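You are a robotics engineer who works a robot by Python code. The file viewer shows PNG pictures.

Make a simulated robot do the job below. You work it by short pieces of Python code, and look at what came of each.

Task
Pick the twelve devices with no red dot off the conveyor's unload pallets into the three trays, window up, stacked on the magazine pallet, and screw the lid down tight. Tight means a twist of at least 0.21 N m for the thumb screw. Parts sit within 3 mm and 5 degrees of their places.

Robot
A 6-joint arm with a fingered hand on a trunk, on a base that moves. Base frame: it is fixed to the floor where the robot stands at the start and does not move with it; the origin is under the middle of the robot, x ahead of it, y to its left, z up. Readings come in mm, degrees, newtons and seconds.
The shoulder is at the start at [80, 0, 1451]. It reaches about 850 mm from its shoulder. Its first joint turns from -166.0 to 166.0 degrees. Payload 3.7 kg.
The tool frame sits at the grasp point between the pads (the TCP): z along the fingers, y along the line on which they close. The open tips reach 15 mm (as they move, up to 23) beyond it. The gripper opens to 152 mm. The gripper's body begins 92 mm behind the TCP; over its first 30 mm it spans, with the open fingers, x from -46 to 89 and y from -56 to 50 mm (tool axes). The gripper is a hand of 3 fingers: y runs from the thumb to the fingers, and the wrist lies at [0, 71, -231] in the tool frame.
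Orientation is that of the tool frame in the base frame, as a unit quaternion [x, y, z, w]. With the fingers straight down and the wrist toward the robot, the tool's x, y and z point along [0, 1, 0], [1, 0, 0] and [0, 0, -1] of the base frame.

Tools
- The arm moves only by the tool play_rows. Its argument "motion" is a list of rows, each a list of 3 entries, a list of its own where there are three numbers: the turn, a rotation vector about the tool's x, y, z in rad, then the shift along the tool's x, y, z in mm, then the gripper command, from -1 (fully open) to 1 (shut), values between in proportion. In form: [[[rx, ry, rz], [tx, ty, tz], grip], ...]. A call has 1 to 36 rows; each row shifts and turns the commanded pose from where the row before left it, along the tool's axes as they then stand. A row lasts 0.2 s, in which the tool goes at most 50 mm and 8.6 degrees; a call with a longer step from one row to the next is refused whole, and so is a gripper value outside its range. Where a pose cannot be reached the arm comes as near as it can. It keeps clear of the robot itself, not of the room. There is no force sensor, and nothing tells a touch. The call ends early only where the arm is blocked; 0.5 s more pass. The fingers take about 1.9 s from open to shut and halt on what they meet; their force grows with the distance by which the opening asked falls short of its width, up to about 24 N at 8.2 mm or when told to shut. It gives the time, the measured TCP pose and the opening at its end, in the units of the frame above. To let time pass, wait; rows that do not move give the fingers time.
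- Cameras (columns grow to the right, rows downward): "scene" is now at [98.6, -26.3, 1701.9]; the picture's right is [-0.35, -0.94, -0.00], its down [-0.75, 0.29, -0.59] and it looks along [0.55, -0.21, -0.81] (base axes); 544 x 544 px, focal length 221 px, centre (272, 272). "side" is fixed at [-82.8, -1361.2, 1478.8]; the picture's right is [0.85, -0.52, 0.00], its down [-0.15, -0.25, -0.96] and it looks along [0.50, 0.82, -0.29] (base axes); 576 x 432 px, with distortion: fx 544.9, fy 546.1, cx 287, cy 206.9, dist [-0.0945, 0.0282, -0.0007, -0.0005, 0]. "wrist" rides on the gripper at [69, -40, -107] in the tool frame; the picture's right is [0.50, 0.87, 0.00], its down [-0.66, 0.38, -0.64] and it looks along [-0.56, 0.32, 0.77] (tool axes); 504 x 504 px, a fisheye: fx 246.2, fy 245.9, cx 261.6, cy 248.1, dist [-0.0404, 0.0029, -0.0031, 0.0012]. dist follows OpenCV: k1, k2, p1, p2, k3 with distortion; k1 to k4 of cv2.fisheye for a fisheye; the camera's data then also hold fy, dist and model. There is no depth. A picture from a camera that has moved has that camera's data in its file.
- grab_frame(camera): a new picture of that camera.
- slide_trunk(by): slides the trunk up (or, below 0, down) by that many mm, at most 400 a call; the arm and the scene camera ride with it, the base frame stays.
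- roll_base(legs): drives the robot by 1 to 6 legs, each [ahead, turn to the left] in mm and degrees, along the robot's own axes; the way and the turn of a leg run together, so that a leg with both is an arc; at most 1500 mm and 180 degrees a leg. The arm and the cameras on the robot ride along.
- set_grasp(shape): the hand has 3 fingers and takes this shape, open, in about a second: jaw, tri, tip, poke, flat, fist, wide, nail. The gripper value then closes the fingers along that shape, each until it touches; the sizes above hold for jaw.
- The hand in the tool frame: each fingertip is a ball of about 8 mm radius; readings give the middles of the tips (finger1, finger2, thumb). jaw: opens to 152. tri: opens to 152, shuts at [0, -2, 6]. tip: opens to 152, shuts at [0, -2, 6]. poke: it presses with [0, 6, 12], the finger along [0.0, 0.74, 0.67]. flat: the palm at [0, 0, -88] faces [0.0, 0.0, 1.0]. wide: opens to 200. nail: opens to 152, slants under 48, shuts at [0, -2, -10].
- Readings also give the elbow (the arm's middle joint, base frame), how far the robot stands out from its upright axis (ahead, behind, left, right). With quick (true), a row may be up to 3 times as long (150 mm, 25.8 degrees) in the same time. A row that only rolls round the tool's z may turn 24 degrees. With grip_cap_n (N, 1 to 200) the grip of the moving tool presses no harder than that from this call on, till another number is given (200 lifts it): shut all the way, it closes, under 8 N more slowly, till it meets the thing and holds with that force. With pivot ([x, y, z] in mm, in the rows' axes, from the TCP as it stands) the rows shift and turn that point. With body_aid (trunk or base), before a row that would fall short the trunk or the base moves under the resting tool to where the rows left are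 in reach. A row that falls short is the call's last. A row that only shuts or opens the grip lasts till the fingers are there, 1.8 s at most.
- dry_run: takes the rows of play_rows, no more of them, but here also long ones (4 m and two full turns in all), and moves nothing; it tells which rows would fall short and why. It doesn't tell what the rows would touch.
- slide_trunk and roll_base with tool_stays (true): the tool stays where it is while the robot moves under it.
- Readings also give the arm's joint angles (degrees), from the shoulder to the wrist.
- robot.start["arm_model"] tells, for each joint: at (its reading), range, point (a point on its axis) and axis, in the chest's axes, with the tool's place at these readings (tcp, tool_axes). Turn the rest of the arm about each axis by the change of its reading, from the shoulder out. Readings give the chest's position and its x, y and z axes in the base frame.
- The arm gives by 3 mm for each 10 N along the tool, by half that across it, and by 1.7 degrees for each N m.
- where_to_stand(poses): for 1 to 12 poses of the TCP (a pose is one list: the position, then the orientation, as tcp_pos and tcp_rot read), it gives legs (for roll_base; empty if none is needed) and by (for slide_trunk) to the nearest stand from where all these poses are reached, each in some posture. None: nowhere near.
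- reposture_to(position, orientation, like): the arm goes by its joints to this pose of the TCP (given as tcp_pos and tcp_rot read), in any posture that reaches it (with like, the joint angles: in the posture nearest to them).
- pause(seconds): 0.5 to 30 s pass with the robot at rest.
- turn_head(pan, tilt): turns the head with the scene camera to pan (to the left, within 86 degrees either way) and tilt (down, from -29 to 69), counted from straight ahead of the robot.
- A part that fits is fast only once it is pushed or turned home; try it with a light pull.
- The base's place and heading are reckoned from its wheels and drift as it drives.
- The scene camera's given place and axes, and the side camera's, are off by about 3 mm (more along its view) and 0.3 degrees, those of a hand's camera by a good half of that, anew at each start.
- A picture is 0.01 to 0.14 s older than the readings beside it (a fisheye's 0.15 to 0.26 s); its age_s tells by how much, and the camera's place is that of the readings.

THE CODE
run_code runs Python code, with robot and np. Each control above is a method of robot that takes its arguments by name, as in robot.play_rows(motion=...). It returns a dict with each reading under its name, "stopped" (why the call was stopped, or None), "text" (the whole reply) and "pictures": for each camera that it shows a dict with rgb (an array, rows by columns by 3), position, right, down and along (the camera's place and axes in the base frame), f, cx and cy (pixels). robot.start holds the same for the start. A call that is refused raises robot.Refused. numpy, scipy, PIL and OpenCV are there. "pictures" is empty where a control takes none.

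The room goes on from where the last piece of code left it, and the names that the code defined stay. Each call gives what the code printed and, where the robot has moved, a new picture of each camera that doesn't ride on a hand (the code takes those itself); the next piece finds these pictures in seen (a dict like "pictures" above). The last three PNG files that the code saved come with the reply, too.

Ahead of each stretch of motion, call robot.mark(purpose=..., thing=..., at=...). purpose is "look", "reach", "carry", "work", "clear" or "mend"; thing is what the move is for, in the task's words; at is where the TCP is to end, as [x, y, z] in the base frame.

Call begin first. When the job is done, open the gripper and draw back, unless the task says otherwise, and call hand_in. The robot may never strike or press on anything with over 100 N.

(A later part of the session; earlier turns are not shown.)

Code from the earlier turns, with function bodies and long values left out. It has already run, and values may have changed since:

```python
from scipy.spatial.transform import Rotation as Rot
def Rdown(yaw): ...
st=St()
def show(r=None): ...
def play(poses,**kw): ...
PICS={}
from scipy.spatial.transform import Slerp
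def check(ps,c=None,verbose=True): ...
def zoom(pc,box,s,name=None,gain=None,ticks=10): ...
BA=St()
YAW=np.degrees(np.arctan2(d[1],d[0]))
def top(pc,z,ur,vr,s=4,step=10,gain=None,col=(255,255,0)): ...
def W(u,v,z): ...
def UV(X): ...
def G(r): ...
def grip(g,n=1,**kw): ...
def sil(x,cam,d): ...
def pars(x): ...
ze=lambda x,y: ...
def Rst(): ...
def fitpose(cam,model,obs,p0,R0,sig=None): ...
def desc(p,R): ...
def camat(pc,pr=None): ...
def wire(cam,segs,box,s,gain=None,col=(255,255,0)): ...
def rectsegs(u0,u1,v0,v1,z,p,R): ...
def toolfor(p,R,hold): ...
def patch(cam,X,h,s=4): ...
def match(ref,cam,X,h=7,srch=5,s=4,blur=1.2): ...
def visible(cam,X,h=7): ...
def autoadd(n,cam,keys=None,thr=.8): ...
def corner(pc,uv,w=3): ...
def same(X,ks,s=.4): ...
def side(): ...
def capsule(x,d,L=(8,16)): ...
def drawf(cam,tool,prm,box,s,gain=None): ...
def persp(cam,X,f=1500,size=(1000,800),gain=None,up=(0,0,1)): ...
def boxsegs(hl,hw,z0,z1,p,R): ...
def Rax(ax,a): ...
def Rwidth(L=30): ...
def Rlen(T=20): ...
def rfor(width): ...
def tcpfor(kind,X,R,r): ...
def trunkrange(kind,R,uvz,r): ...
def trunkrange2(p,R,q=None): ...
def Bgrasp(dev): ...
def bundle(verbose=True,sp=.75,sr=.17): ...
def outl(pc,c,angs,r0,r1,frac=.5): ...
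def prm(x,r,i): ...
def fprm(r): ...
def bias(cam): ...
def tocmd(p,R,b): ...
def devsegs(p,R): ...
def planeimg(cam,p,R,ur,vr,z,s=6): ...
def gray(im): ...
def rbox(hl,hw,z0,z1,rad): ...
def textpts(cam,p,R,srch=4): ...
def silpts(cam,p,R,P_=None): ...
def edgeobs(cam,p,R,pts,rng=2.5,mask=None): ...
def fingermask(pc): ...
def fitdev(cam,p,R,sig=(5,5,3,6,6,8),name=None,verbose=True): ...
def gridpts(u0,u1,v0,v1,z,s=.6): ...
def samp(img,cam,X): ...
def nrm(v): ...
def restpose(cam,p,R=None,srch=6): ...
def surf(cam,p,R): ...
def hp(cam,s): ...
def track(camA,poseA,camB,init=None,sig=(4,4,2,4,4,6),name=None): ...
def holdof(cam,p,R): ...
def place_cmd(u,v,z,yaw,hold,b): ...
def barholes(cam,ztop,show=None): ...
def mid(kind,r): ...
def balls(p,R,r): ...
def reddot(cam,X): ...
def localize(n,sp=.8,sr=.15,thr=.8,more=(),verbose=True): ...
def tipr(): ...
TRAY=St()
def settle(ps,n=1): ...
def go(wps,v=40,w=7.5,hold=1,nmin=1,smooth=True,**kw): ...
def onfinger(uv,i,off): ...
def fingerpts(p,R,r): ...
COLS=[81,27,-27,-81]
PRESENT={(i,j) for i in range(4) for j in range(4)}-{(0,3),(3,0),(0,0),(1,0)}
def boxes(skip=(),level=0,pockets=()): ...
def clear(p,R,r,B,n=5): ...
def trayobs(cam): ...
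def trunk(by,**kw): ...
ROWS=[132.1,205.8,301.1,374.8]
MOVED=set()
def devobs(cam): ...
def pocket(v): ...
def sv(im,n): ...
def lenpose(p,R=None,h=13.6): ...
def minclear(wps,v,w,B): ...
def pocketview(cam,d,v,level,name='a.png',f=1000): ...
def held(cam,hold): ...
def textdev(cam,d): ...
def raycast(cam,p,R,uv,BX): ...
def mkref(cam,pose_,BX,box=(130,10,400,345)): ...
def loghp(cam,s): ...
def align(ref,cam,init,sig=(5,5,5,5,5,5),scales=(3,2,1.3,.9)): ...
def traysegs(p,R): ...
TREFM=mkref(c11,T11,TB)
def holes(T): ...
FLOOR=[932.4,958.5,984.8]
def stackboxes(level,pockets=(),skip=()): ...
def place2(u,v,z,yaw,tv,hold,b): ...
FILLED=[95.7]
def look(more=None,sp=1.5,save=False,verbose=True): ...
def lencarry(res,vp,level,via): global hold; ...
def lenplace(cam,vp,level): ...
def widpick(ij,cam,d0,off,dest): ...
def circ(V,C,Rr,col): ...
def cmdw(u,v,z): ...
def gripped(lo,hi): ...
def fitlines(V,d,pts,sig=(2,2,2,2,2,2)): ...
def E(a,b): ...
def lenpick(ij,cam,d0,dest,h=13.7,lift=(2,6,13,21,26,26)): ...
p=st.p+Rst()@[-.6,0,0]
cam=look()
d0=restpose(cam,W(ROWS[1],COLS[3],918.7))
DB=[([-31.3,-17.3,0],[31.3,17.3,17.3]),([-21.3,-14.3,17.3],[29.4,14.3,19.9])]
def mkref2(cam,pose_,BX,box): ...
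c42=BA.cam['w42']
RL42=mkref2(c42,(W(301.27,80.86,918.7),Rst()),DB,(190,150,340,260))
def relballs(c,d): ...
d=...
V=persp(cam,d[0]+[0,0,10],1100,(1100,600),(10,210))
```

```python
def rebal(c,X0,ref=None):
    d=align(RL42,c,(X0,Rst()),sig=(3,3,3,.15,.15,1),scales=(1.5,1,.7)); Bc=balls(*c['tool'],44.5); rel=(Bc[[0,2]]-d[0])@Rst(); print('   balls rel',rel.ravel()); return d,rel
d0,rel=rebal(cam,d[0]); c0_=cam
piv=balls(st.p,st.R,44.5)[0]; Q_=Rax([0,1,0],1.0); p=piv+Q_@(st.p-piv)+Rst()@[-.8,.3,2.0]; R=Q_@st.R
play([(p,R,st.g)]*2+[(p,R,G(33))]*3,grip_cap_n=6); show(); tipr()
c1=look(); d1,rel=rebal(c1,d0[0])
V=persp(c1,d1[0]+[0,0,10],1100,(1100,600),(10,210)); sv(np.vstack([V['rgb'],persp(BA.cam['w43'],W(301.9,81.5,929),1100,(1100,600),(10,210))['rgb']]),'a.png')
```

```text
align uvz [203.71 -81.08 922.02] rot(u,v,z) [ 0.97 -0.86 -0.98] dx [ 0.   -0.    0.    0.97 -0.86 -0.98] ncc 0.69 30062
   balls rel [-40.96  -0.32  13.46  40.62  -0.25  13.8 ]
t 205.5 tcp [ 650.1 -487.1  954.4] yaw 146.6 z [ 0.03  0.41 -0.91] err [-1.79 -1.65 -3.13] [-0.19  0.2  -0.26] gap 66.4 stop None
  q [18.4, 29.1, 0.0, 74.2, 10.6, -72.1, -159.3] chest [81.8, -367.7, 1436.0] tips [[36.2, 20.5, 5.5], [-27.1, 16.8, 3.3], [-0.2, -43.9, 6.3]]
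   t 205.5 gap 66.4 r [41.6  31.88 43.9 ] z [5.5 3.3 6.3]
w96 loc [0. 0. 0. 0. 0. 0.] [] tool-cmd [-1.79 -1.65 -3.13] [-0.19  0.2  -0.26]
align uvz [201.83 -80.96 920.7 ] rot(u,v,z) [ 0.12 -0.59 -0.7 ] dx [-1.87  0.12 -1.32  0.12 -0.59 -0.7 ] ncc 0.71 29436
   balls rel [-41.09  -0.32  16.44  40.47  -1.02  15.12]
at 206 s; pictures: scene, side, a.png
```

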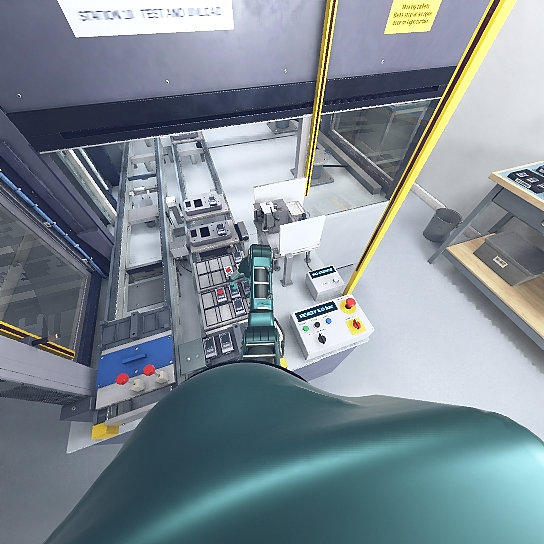

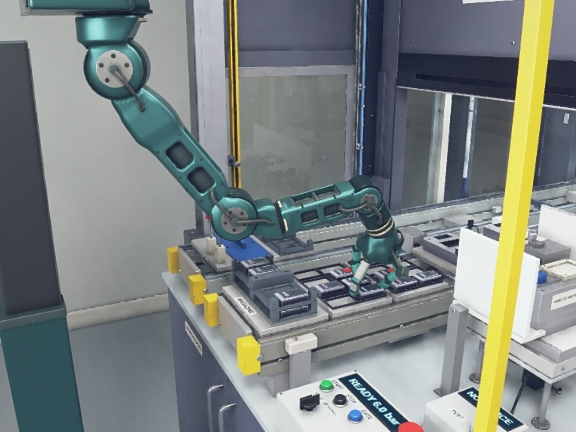

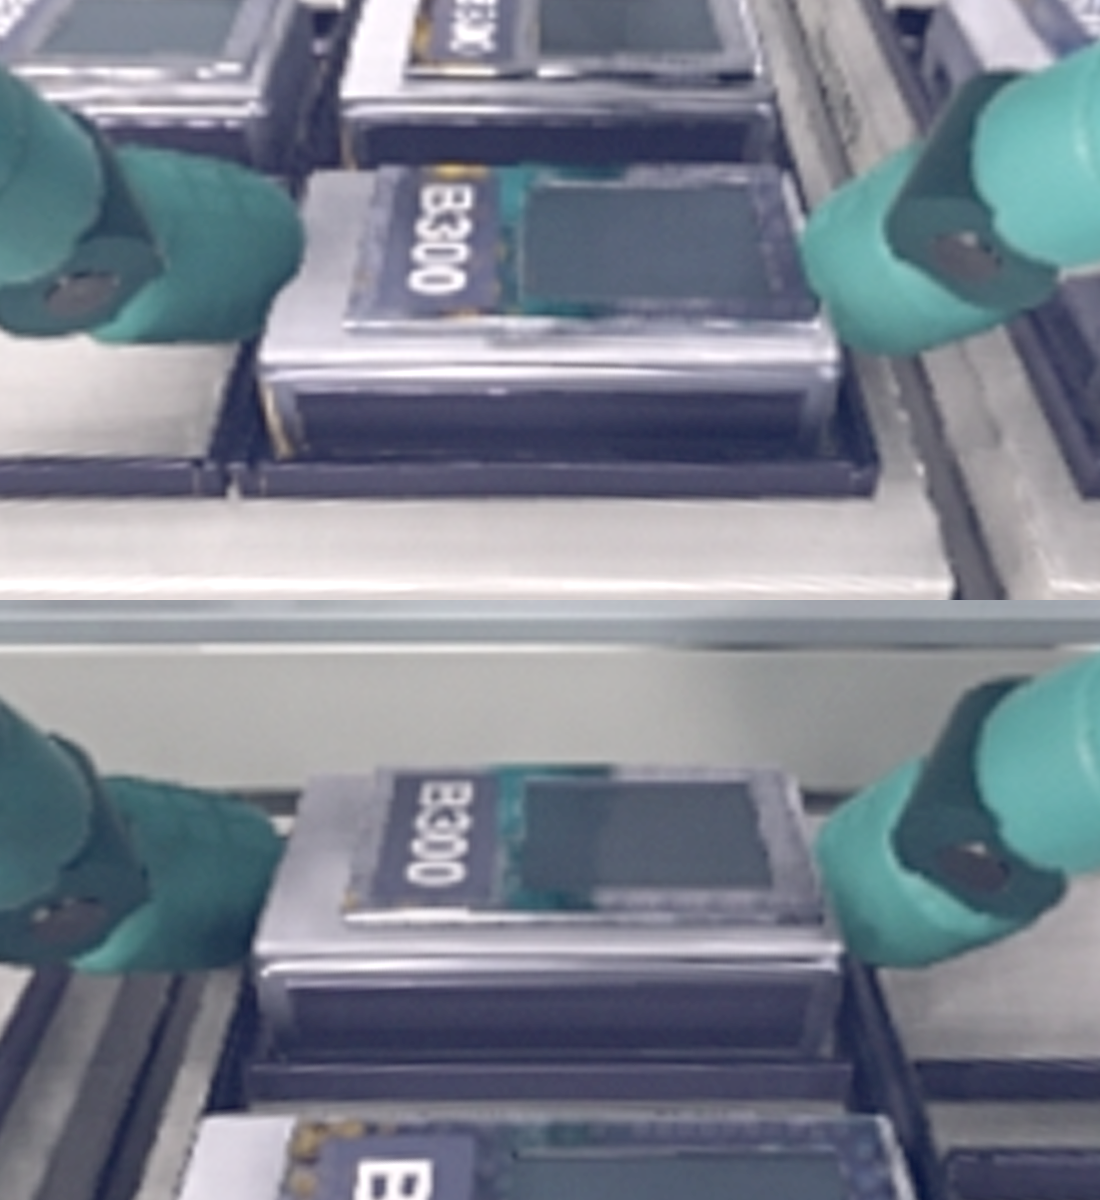

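```python
p=st.p.copy(); e=Rst()@[.8,.5,-2.0]
play([(p,st.R,G(45)),(p+e*.6,st.R,G(45)),(p+e,st.R,G(45)),(p+e,st.R,G(45))]); tipr(); c2=look(verbose=False); d1,rel=rebal(c2,d1[0]+Rst()@[0,0,.5])
if rel[0,2]<15.2:
    play([(st.p,st.R,G(33))]*3,grip_cap_n=6); tipr(); c2=look(verbose=False); d1,rel=rebal(c2,d1[0])
V=persp(c2,d1[0]+[0,0,10],1100,(1100,600),(10,210)); sv(np.vstack([V['rgb'],persp(BA.cam['w43'],W(301.9,81.5,929),1100,(1100,600),(10,210))['rgb']]),'a.png')
```

```text
t 207.4 gap 75.0 r [44.9 43.7 46.2] z [5.7 5.8 6.1]
align uvz [202.76 -81.46 921.02] rot(u,v,z) [ 0.26  0.18 -0.53] dx [ 0.93 -0.51 -0.19  0.26  0.18 -0.53] ncc 0.70 29794
   balls rel [-41.07   0.67  14.42  40.5   -0.02  13.11]
   t 208.4 gap 67.8 r [43.34 31.85 44.1 ] z [6.1 3.8 5.4]
align uvz [203.03 -81.88 921.85] rot(u,v,z) [-0.   -1.33 -0.32] dx [ 0.27 -0.42  0.84 -0.   -1.33 -0.32] ncc 0.69 29625
   balls rel [-41.11   0.81  13.49  40.46   0.11  12.18]
at 208 s; pictures: scene, side, a.png
```

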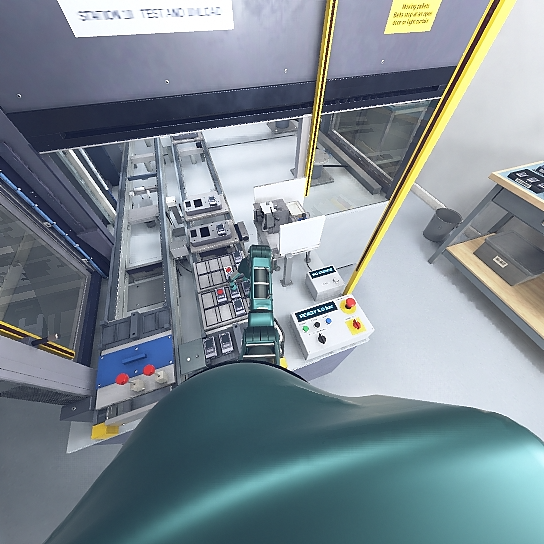

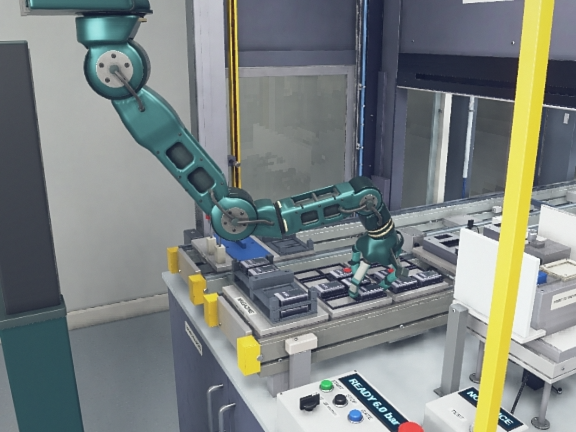

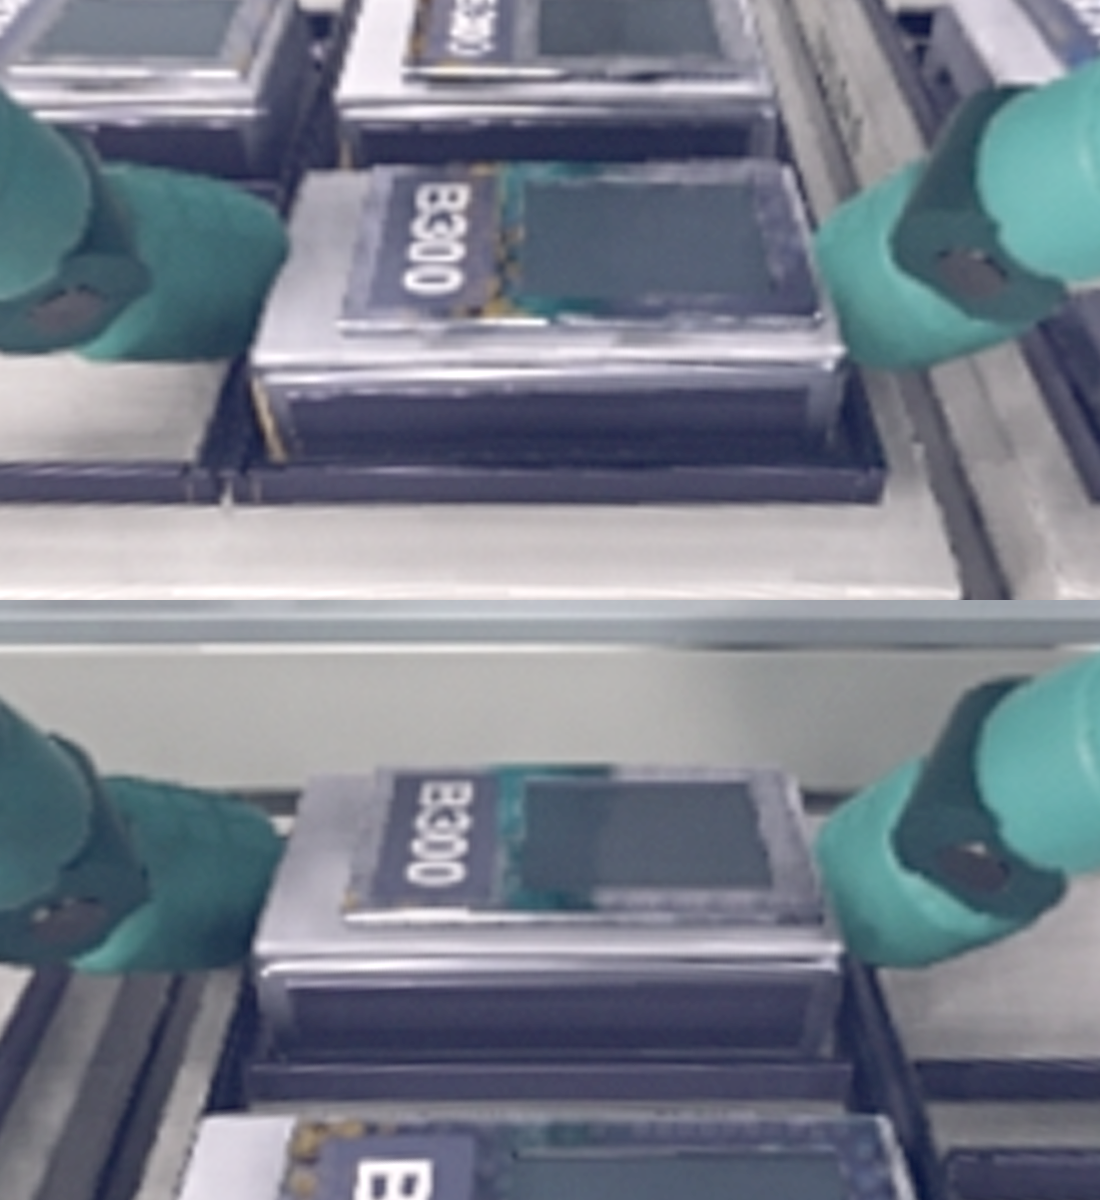

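```python
PRESENT.discard((1,3)); robot.mark(purpose='carry',thing='device with no red dot',at=lenpose(W(*pocket(-43.6),FLOOR[1]))[0].tolist())
hold=holdof(c2,*d1); p=st.p.copy(); play([(p+[0,0,d],st.R,st.g) for d in (2,5,10,16,21,24,24)]); gripped(84,90); c3=look()
d2=track(c2,d1,c3,sig=(1.5,2,1.5,3,3,3),name='a.png'); print(textdev(c3,d2),textdev(c3,held(c3,hold)))
```

```text
NOT HELD [41.85 29.63 40.  ]
w99 loc [ 1.2  -0.17 -1.98 -0.04 -0.01 -0.02] [('labFR', 0.0), ('R1', 0.1), ('23', 0.0), ('23', 0.1)] tool-cmd [ 1.46 -1.65 -4.01] [-0.23  0.2  -0.28]
held uvz [205.8  -80.94 941.96] rot(u,v,z) [ -0.35 -11.43  -0.62] moved in hand [ -2.36   0.46  -3.08  -0.34 -10.09  -0.29] ncc 0.58
[[-0.2, 0.05, 0.92], [0.1, 0.18, 0.94]] [[-2.25, -5.28, 0.84]]
at 210 s; pictures: scene, side, a.png
```

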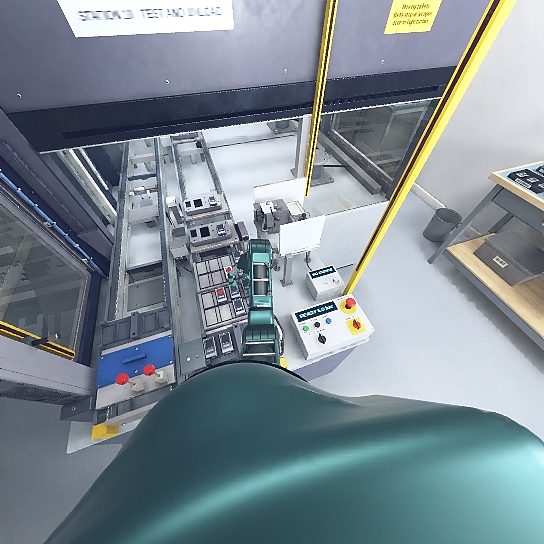

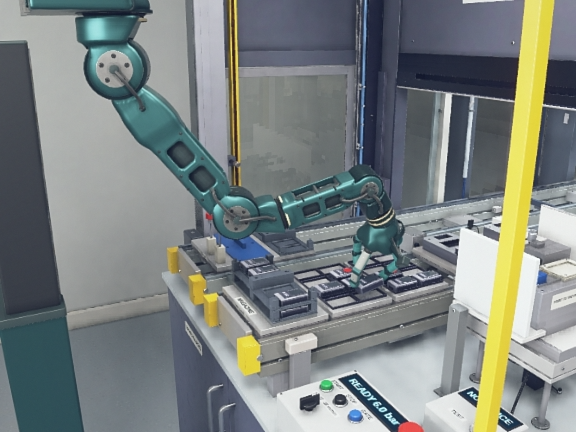

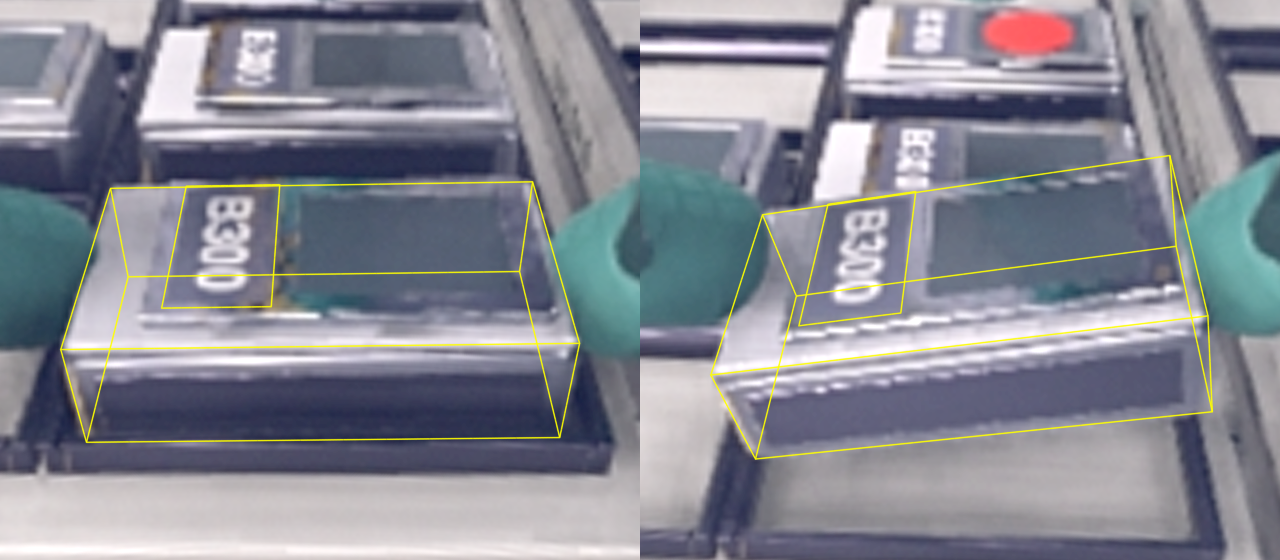

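```python
hold=holdof(c3,*d2); b=bias(c3); b=(b[0]+[0,0,.5],b[1])
pt,Rt=tocmd(*toolfor(W(185.8,-81,927.0),Rax([0,1,0],-6.9)@Rst(),hold),b)
robot.mark(purpose='mend',thing='device with no red dot',at=pt.tolist())
go([(pt+Rst()@[2,0,7],Rt,None),(pt,Rt,None)],v=[9,4],w=2); tipr()
c4=look(); d3=track(c3,d2,c4,sig=(1.5,2,1.5,3,3,3),name='a.png')
if abs(UV(d3[0])[1]+81)<1.8 and UV(d3[0])[2]<928.5:
    grip(G(48.5),2); tipr(); c5=look(); dS=(W(186.3,-81,922.5),Rax([0,1,0],6.8)@Rst())
    d4=align(RL42,c5,dS,sig=(3,3,2,.5,1,1),scales=(2,1.5,1,.7))
    V=persp(c5,d4[0]+[0,0,10],1100,(1100,600),(10,210)); sv(wire(V,devsegs(*d4),(0,0,1100,600),1),'b.png')
```

```text
rows 7 maxerr 0.0 qmin [  18.   30.    0.   76.   10.  -79. -159.] qmax [  18.   30.    0.   78.   11.  -77. -159.] lowest elbow [ 347. -447. 1157.]
t 212.2 tcp [ 634.7 -484.1  962.6] yaw 146.9 z [-0.05  0.42 -0.9 ] err [-0.54 -0.42 -1.46] [-0.15  0.27 -0.07] gap 62.5 stop None
  q [18.5, 29.7, 0.0, 75.5, 9.9, -78.5, -159.3] chest [81.4, -367.6, 1436.1] tips [[35.9, 21.5, 6.5], [-25.9, 14.4, 3.5], [0.7, -40.9, 6.3]]
   t 212.2 gap 62.5 r [41.85 29.63 40.91] z [6.5 3.5 6.3]
w100 loc [ 1.19 -1.13 -1.41 -0.07 -0.02  0.01] [('R1', 0.1), ('23', 0.1)] tool-cmd [ 0.65 -1.55 -2.87] [-0.22  0.25 -0.06]
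held uvz [185.36 -81.37 927.62] rot(u,v,z) [-1.42 -6.32 -0.24] moved in hand [ 0.46 -0.06 -0.   -1.42  0.53 -0.55] ncc 0.83
t 213.5 tcp [ 633.4 -484.7  962. ] yaw 146.9 z [-0.05  0.43 -0.9 ] err [-1.84 -1.02 -2.06] [-0.1   0.17 -0.09] gap 81.8 stop None
  q [18.5, 29.5, 0.0, 75.4, 10.0, -78.3, -159.4] chest [81.8, -367.7, 1436.0] tips [[43.1, 25.2, 6.3], [-41.9, 24.5, 5.7], [0.1, -49.0, 5.3]]
   t 213.5 gap 81.8 r [49.93 48.54 49.  ] z [6.3 5.7 5.3]
w101 loc [ 1.29 -0.98 -2.3  -0.03  0.01 -0.02] [('R1', 0.1)] tool-cmd [-0.56 -2.   -4.36] [-0.13  0.17 -0.11]
align uvz [183.82 -80.65 926.13] rot(u,v,z) [ 0.01 -0.35  1.81] dx [-2.48  0.35  3.63  0.12 -7.15  1.81] ncc 0.70 30031
at 214 s; pictures: scene, side, a.png, b.png
```

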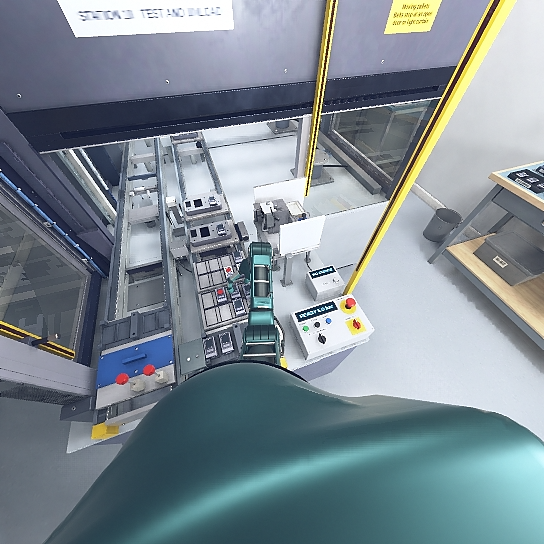

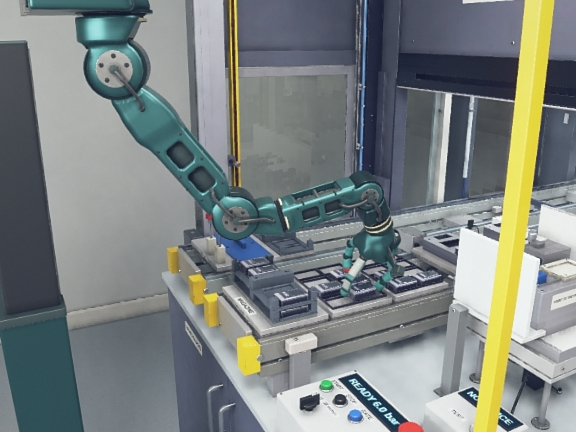

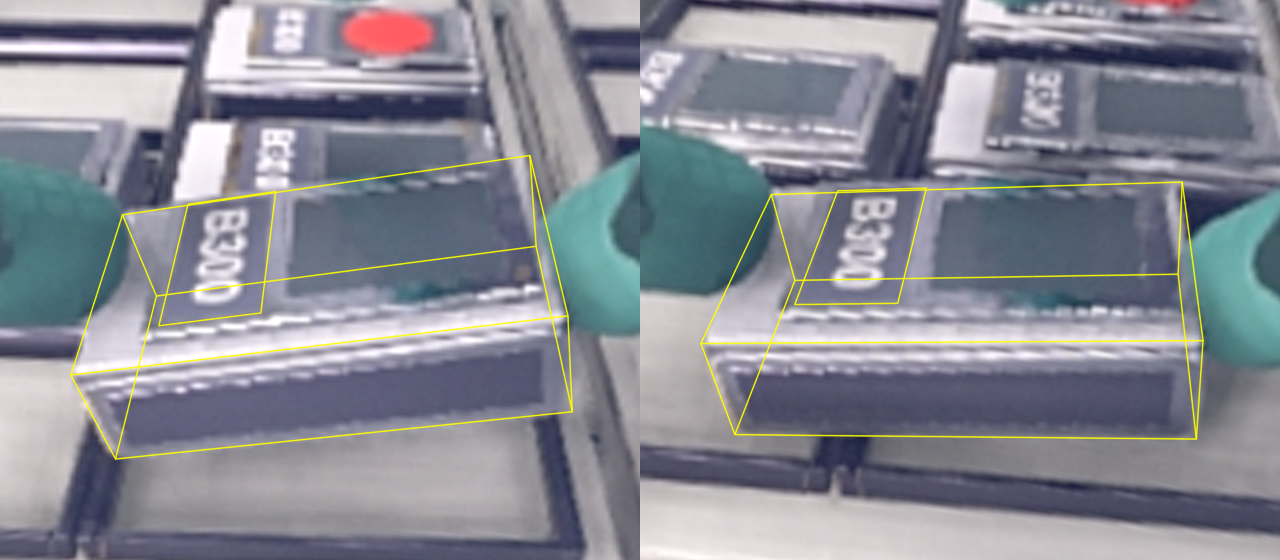

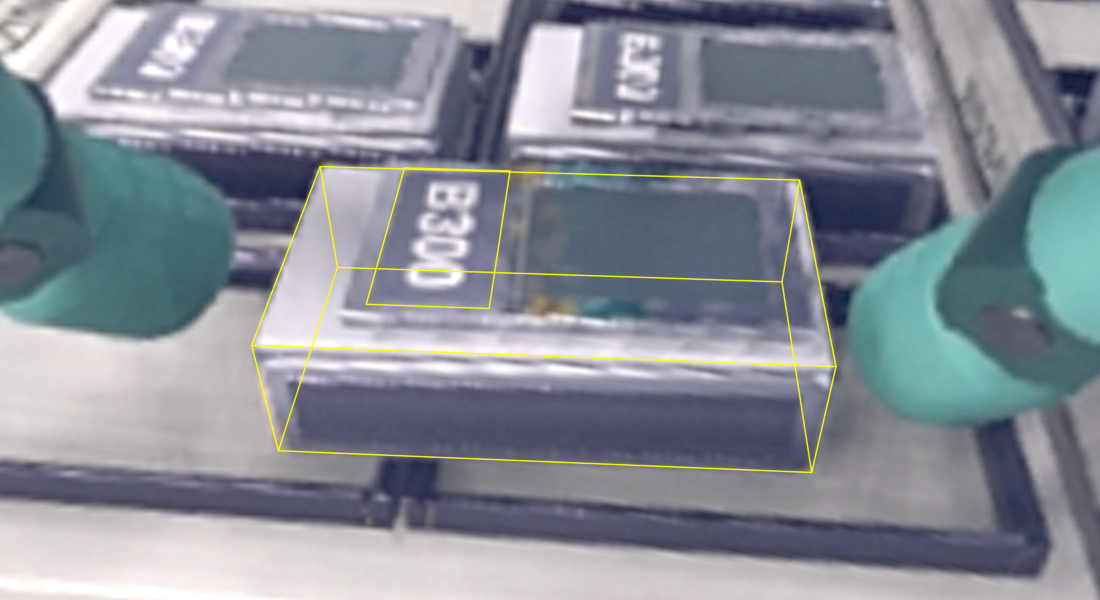

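```python
c6=look(); d4=align(RL42,c6,d4,sig=(3,3,2,1,3,1),scales=(2,1.5,1,.7))
V=persp(c6,d4[0]+[0,0,10],1100,(1100,600),(10,210)); sv(wire(V,devsegs(*d4),(0,0,1100,600),1),'a.png'); zoom(side(),(325,265,405,315),14,'b.png');
```

```text
w102 loc [ 1.29 -0.98 -2.31 -0.03  0.01 -0.02] [('R1', 0.1)] tool-cmd [-0.56 -2.01 -4.37] [-0.13  0.17 -0.11]
align uvz [183.82 -80.65 926.11] rot(u,v,z) [ 0.02 -0.35  1.82] dx [-0.    0.01 -0.02  0.    0.    0.01] ncc 0.70 30023
at 214 s; pictures: a.png, b.png
```

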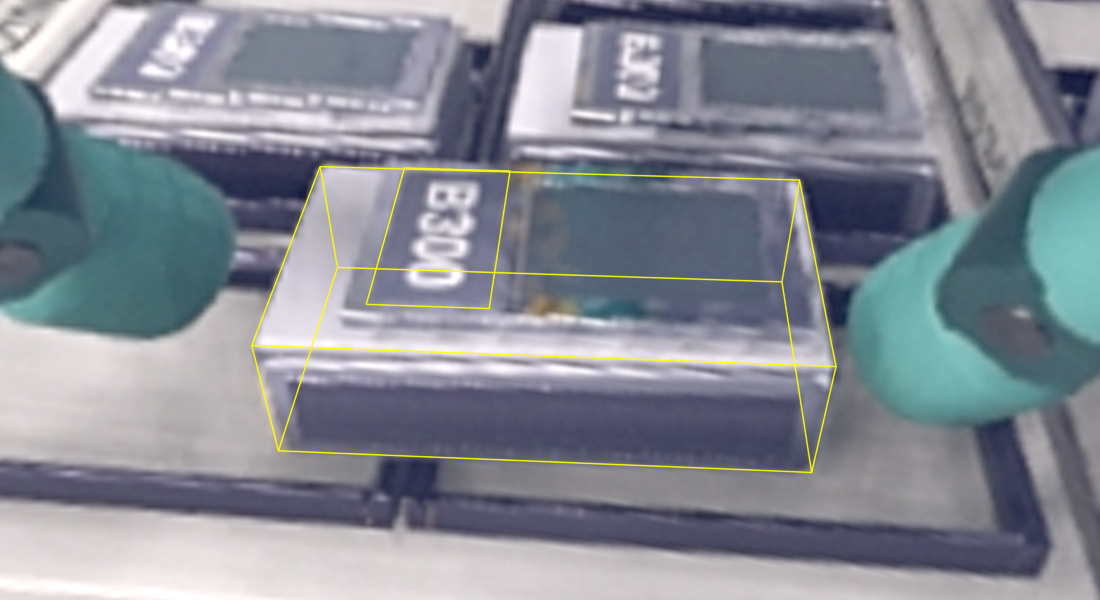

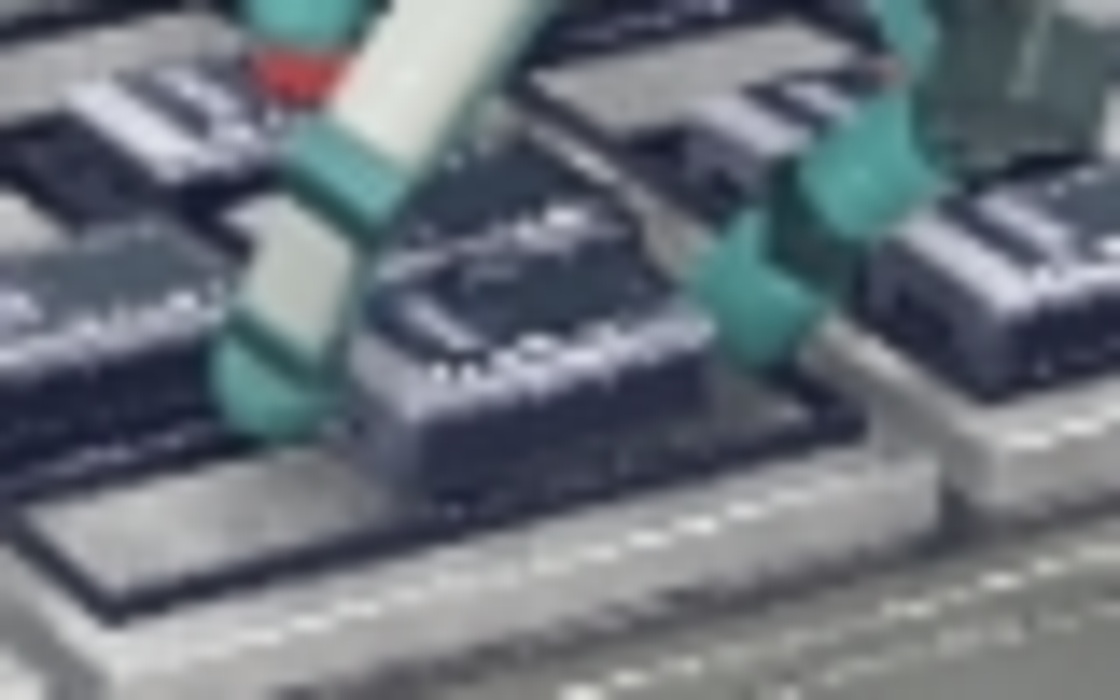

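```python
b=bias(c6); Rd=Rax([0,0,1],1.5)@Rst(); pg,R=lenpose(d4[0],Rax([0,1,0],-.4)@Rd,h=11.6); pt,Rt=tocmd(pg,R,b); print(pt-st.p)
go([(pt,Rt,None)],v=4,w=2.5); c7=look(verbose=False); d5=align(RL42,c7,d4,sig=(3,3,2,1,1,1),scales=(1.5,1,.7)); rel=(balls(*c7['tool'],44.5)[[0,2]]-d5[0])@d5[1]; print(rel.ravel())
e=np.array([0,0,11.6])-rel.mean(0)
if np.abs(e).max()<2.5:
    p=st.p+Rst()@e; play([(p,st.R,G(33))]*3,grip_cap_n=6); tipr(); c1=look(verbose=False); d1=align(RL42,c1,d5,sig=(2,2,2,2,2,2),scales=(1.5,1,.7)); print(((balls(*c1['tool'],44.5)[[0,2]]-d1[0])@d1[1]).ravel())
    T=np.linalg.norm(np.array(st.r['fingertips'])[:,:2],axis=1)
    if 41.5<T[0]<46 and 41.5<T[2]<46:
        robot.mark(purpose='carry',thing='device with no red dot',at=lenpose(W(*pocket(-43.6),FLOOR[1]))[0].tolist())
        hold=holdof(c1,*d1); p=st.p.copy(); play([(p+[0,0,d],st.R,st.g) for d in (2,6,12,18,21,21)]); gripped(84,90); c2=look()
        d2=track(c1,d1,c2,sig=(1.5,2,1.5,3,3,3),name='a.png'); print(textdev(c2,d2),textdev(c2,held(c2,hold)))
```

```text
[-3.16  1.05 -3.89]
rows 5 maxerr 0.0 qmin [  19.   25.    0.   77.   11.  -78. -162.] qmax [  20.   29.    0.   81.   13.  -75. -160.] lowest elbow [ 325. -442. 1142.]
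t 214.7 tcp [ 631.3 -483.2  956. ] yaw 148.9 z [ 0.03  0.43 -0.9 ] err [-0.78 -0.58 -4.17] [ 0.17  0.32 -0.04] gap 81.1 stop None
  q [19.8, 25.2, 0.0, 80.7, 13.4, -74.5, -162.0] chest [81.8, -367.8, 1436.0] tips [[43.1, 25.2, 6.3], [-41.9, 24.5, 5.7], [0.1, -49.0, 5.3]]
align uvz [184.51 -79.2  924.71] rot(u,v,z) [ 0.89 -0.69  1.66] dx [ 0.69  1.44 -1.4   0.87 -0.32 -0.16] ncc 0.65 30054
[-40.14  -1.22  12.38  41.44  -1.36  11.74]
   t 215.8 gap 67.0 r [44.55 33.15 43.3 ] z [5.6 3.6 6.2]
align uvz [182.48 -78.06 925.16] rot(u,v,z) [ 0.21 -0.07  2.16] dx [-2.03  1.15  0.45 -0.69  0.6   0.5 ] ncc 0.71 29768
[-39.97  -1.04  11.23  41.6   -1.96  11.32]
   held [44.55 32.76 43.3 ]
w105 loc [-0.61 -0.8  -3.15 -0.03  0.02  0.  ] [('R1', 0.1)] tool-cmd [-0.56 -2.61 -6.36] [ 0.05  0.3  -0.15]
held uvz [182.15 -78.76 945.19] rot(u,v,z) [-0.25 -0.04  2.68] moved in hand [-0.15 -0.25  0.26 -0.45  0.15  0.56] ncc 0.86
[[-0.14, 0.22, 0.95], [-0.15, 0.08, 0.93]] [[-0.37, 0.27, 0.95], [-0.28, 0.21, 0.93]]
at 217 s; pictures: scene, side, a.png
```

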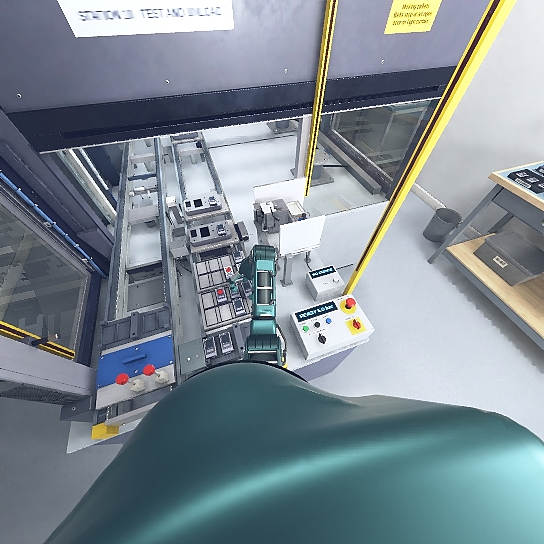

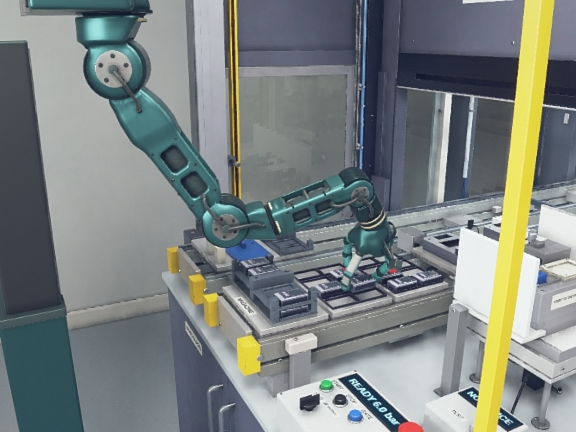

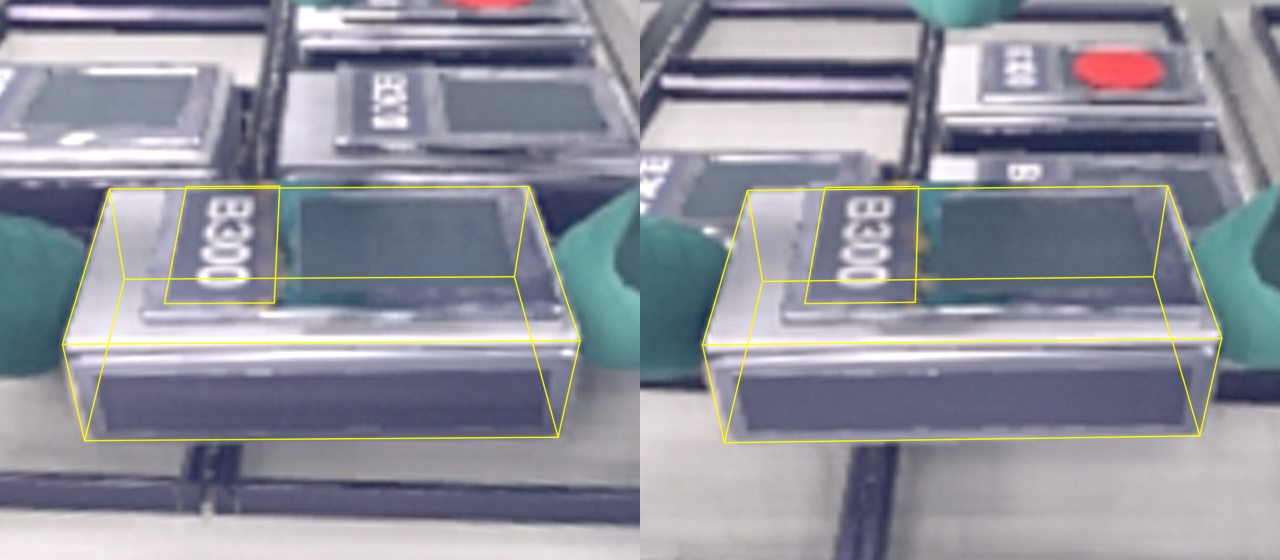

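```python
cam,d3=lencarry((c2,d2),-43.6,1,[(95,-8,13)]); gripped(84,90)
sv(top(cam,FLOOR[1]+4,(-70,70),(-130,20),6,gain=(20,180)),'b.png'); restpose(cam,W(*pocket(-95.6),FLOOR[1]));
```

```text
(9.4, 'stack', 0, 0.0) [[179.0, -76.0, 958.0], [165.0, -76.0, 967.0], [133.0, -66.0, 976.0], [91.0, -51.0, 980.0], [55.0, -46.0, 979.0], [22.0, -44.0, 976.0], [5.0, -43.0, 973.0], [-1.0, -43.0, 969.0], [-2.0, -43.0, 967.0]]
rows 10 maxerr 0.0 qmin [  20.   -3.    0.   87.   11.  -96. -160.] qmax [  25.   25.    0.  129.   14.  -80. -155.] lowest elbow [ 178. -381. 1093.]
t 219.6 tcp [ 451.1 -434.3  995.2] yaw 145.5 z [ 0.05  0.42 -0.9 ] err [-0.8  -2.33 -0.83] [-0.09  0.32 -0.05] gap 66.3 stop None
  q [25.0, -2.9, 0.0, 128.6, 13.8, -94.4, -159.0] chest [81.9, -367.6, 1436.0] tips [[38.8, 21.9, 5.6], [-28.7, 15.8, 4.0], [0.3, -43.3, 6.2]]
   t 219.6 gap 66.3 r [44.55 32.76 43.3 ] z [5.6 4.  6.2]
w106 loc [ 1.31  0.01 -2.29  0.11  0.22  0.  ] [('R1', 0.4), ('TF', 0.8), ('TN', 0.0), ('02', 0.5), ('02', 0.3)] tool-cmd [ 0.51 -2.32 -3.11] [ 0.02  0.54 -0.05]
{'TF': array([37.27, -1.  ,  0.96]), 'TN': array([-38.27,   0.  ,   0.95])}
uvz [ -1.36 -45.17 963.71] rot(u,v,z) [-0.03  0.54 -0.55] [[-0.05, -0.13, 0.91], [-0.03, -0.08, 0.93]]
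   held [44.55 32.76 43.3 ]
rest uvz [ -0.92 -94.88 958.5 ] rot(u,v,z) [ 0.    0.   -0.09] ncc 0.96 seen 1.00
at 220 s; pictures: scene, side, a.png, b.png
```

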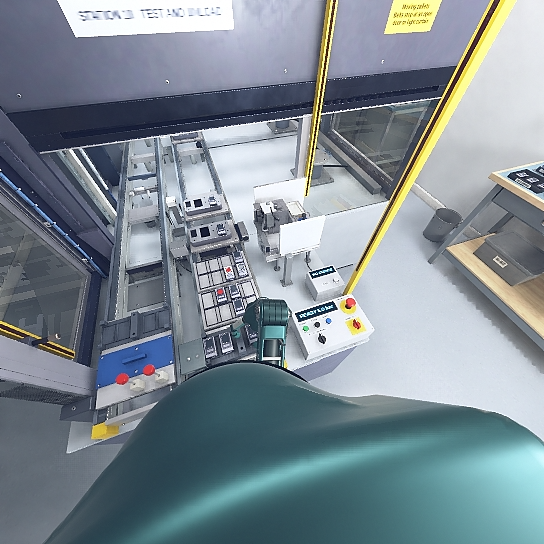

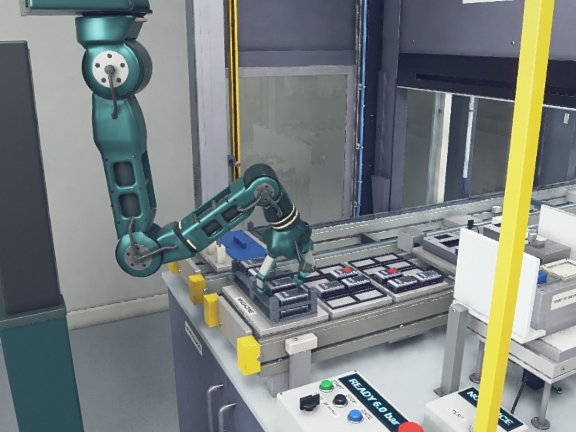

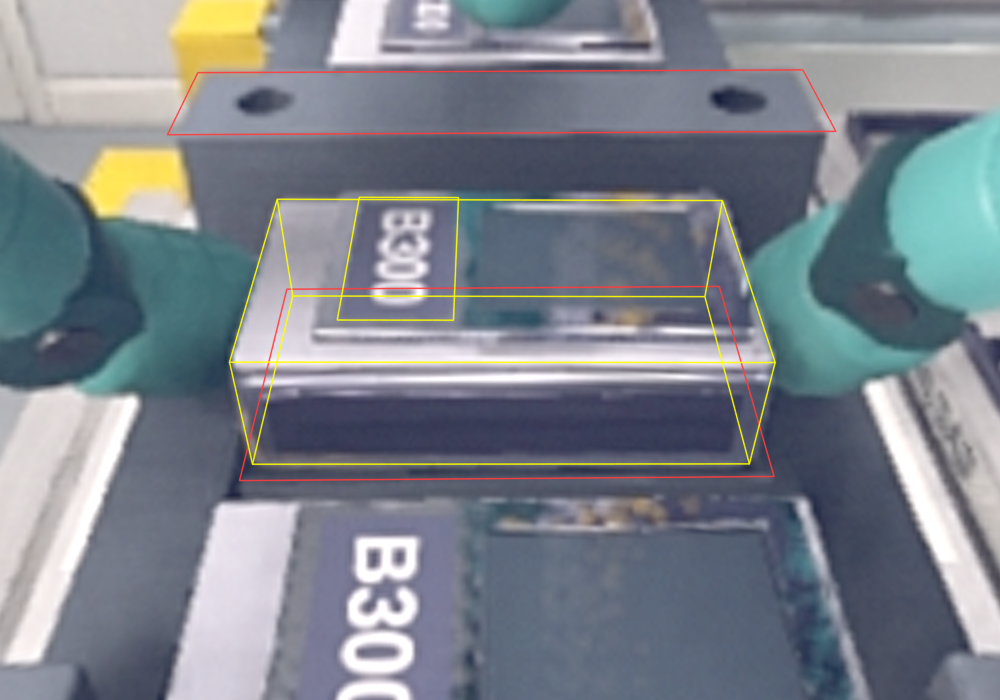

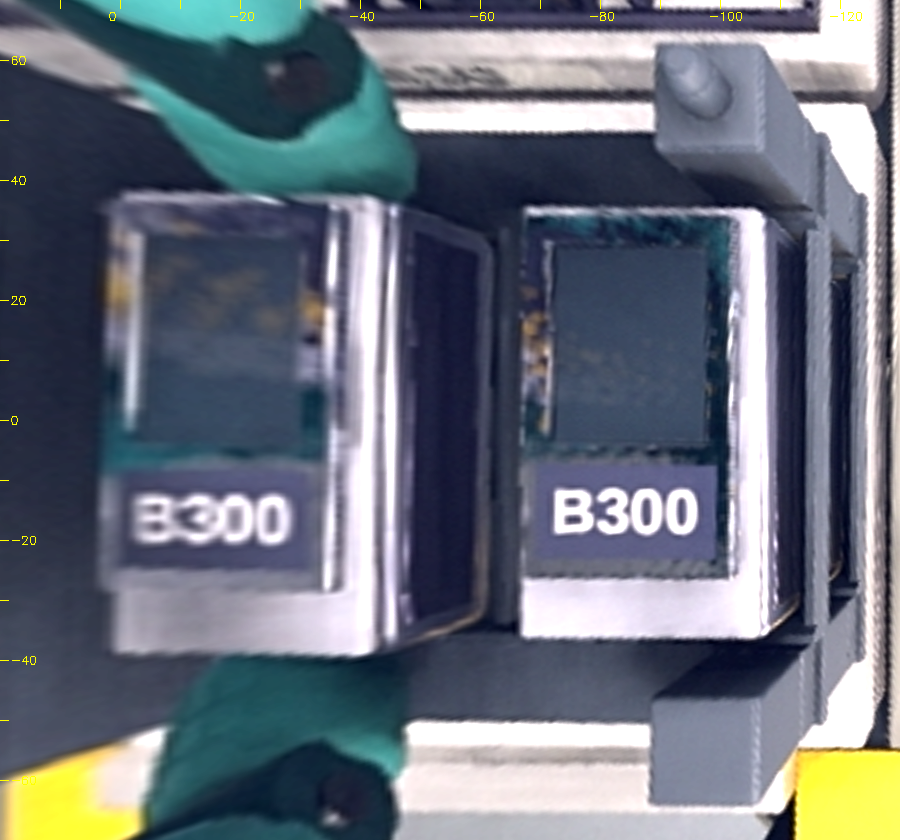

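```python
def lenplace(cam,vp,level,dv=0):
    b=bias(cam); pt,Rt=place_cmd(*pocket(vp+dv),FLOOR[level]-.2,TRAY.yaw,hold,b); H=st.p[2]-pt[2]
    play([(pt+[0,0,H*d],Rt,st.g) for d in (.85,.5,.2,0,0)]); show(); cam=look([trayobs,devobs],1.2); d4=held(cam,hold); td=textdev(cam,d4); print(desc(*d4),td)
    e=UV(d4[0])-np.r_[pocket(vp),FLOOR[level]]; print('e',e)
    if e[2]<2.6 and np.abs(e[:2]).max()<1.7 and td and all(abs(t[1])<1.5 for t in td):
        robot.mark(purpose='clear',thing='device with no red dot',at=(st.p+[0,0,30]).tolist())
        grip(G(48.5),2); tipr(); cam=look([trayobs,devobs],1.2); d4=restpose(cam,W(*pocket(vp),FLOOR[level])); FILLED.append(vp)
    pocketview(cam,d4,vp,level); return cam
cam=lenplace(cam,-43.5,1)
```

```text
t 221.1 tcp [ 450.8 -432.8  990.9] yaw 145.5 z [ 0.06  0.42 -0.91] err [-1.6  -2.04  0.26] [-0.28  0.49 -0.09] gap 66.3 stop None
  q [24.7, -3.4, 0.0, 128.2, 13.8, -93.1, -159.0] chest [81.3, -367.8, 1436.0] tips [[38.1, 21.8, 4.9], [-28.7, 15.8, 4.0], [0.3, -43.3, 6.2]]
w107 loc [ 1.54  0.22 -1.48  0.14  0.27  0.  ] [('R1', 0.5), ('TF', 1.1), ('TN', 0.0), ('02', 0.4), ('02', 0.4)] tool-cmd [-0.06 -1.83 -1.22] [-0.14  0.76 -0.08]
uvz [ -1.41 -43.55 960.25] rot(u,v,z) [-0.18  0.2  -0.53] [[0.57, 0.74, 0.93], [0.56, 0.6, 0.94]]
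e [-0.73  0.35  1.75]
t 222.8 tcp [ 452.6 -432.1  989.2] yaw 145.5 z [ 0.06  0.42 -0.9 ] err [ 0.2  -1.34 -1.44] [-0.06  0.37 -0.22] gap 84.0 stop None
  q [24.7, -3.5, 0.0, 128.0, 13.9, -92.7, -159.0] chest [82.6, -367.4, 1436.0] tips [[47.1, 27.0, 6.7], [-42.6, 23.5, 5.7], [0.3, -48.8, 5.1]]
   t 222.8 gap 84.0 r [54.29 48.65 48.8 ] z [6.7 5.7 5.1]
w108 loc [ 0.84  0.21 -1.57  0.13  0.36  0.06] [('R1', 0.5), ('TF', 1.0), ('TN', 0.0), ('02', 0.5), ('02', 0.4)] tool-cmd [ 1.04 -1.13 -3.01] [ 0.06  0.73 -0.16]
rest uvz [ -0.1  -43.62 958.5 ] rot(u,v,z) [ 0.    0.   -0.56] ncc 0.91 seen 1.00
at 223 s; pictures: scene, side, a.png
```

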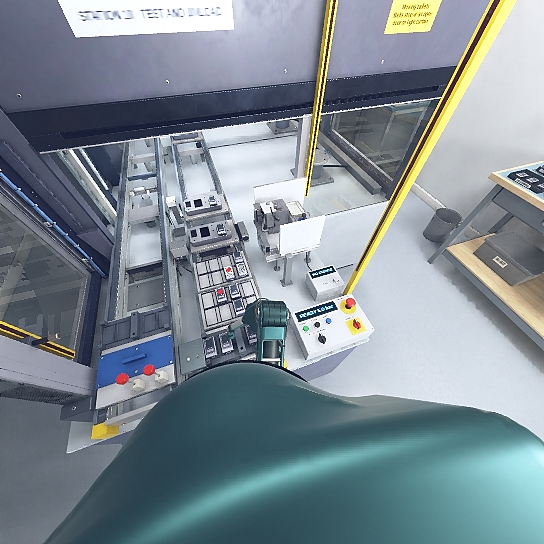

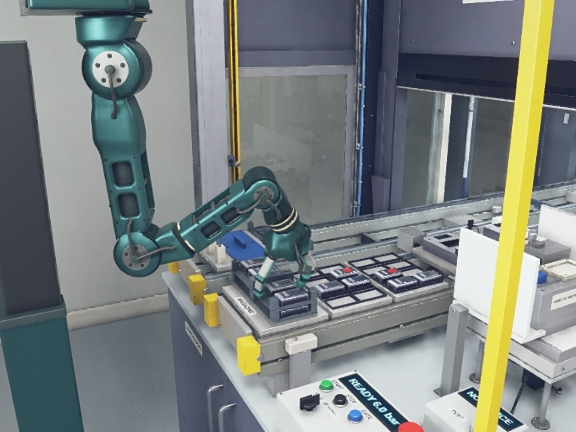

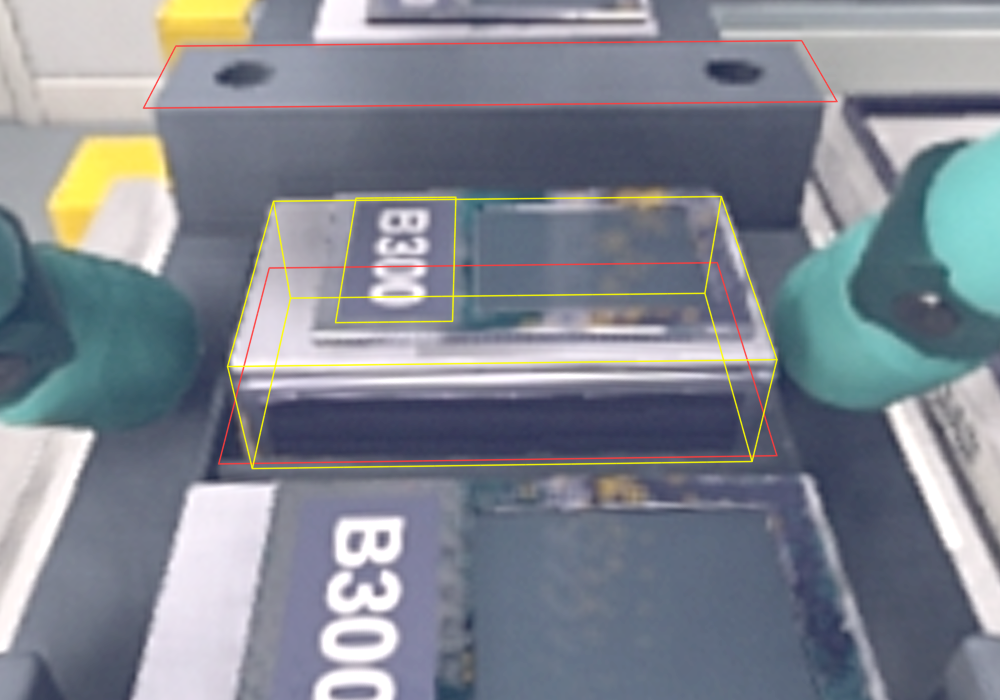

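```python
R=Rdown(150+YAW); pg=W(180.2,333.4,946.8); b=(np.array([.8,-1.0,-.6]),np.eye(3)); hi=pg-b[0]+[0,0,25]
p=st.p.copy(); Rm=Slerp([0,1],Rot.from_matrix([st.R,R]))
wps=[(p+[0,0,16],None,None),(p+Rst()@[10,8,42],Rm(.1).as_matrix(),None),(W(95,135,1042),Rm(.6).as_matrix(),G(40)),(hi+Rst()@[-10,-30,20],R,G(34)),(hi,R,G(34))]; v=[12,25,45,45,20]
print(minclear(wps,v,8,stackboxes(1,FILLED)),trunkrange2(pg-b[0],R),trunkrange2(W(0,-8,1048),Rax([1,0,0],4)@R))
robot.mark(purpose='reach',thing='third tray',at=pg.tolist())
go(wps,v,8); tipr(); cam=look(save=True); T60=align(TREFM,cam,(W(180.2,341.1,945.7),Rst()))
sv(wire(cam,traysegs(*T60),(130,10,400,350),3,gain=(20,170)),'a.png')
```

```text
((3.6, 'in-43.5', 2, 0.0), 1) ((1160, [-40, 64, 0, 64, -40, -108, -129], 1042), (1430, [-40, 55, 0, 24, -40, -70, -97], 1261)) ((1410, [1, 6, 0, 143, -18, -113, -160], 1073), (1480, [1, -4, 0, 134, -16, -95, -154], 1137))
rows 17 maxerr 0.0 qmin [ -40.   -3.    0.   35.  -39. -103. -159.] qmax [  25.   52.    0.  134.   14.  -76. -103.] lowest elbow [ 175. -379. 1093.]
t 226.5 tcp [662.3 -87.7 970.2] yaw 144.9 z [-0.  0. -1.] err [-0.89  0.74 -2.2 ] [0.1  0.05 0.01] gap 51.5 stop None
  q [-39.8, 52.2, 0.0, 33.6, -39.0, -74.9, -101.7] chest [82.8, -367.5, 1436.0] tips [[29.9, 17.5, 6.0], [-28.8, 17.4, 5.4], [0.2, -34.0, 5.5]]
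   t 226.5 gap 51.5 r [34.64 33.65 34.  ] z [6.  5.4 5.5]
w109 loc [0. 0. 0. 0. 0. 0.] [] tool-cmd [-0.89  0.74 -2.2 ] [0.1  0.05 0.01]
align uvz [179.61 341.17 945.48] rot(u,v,z) [-0.68  0.13 -0.07] dx [-0.59  0.07 -0.22 -0.68  0.13 -0.07] ncc 0.81 25435
at 227 s; pictures: scene, side, w109.png, a.png
```

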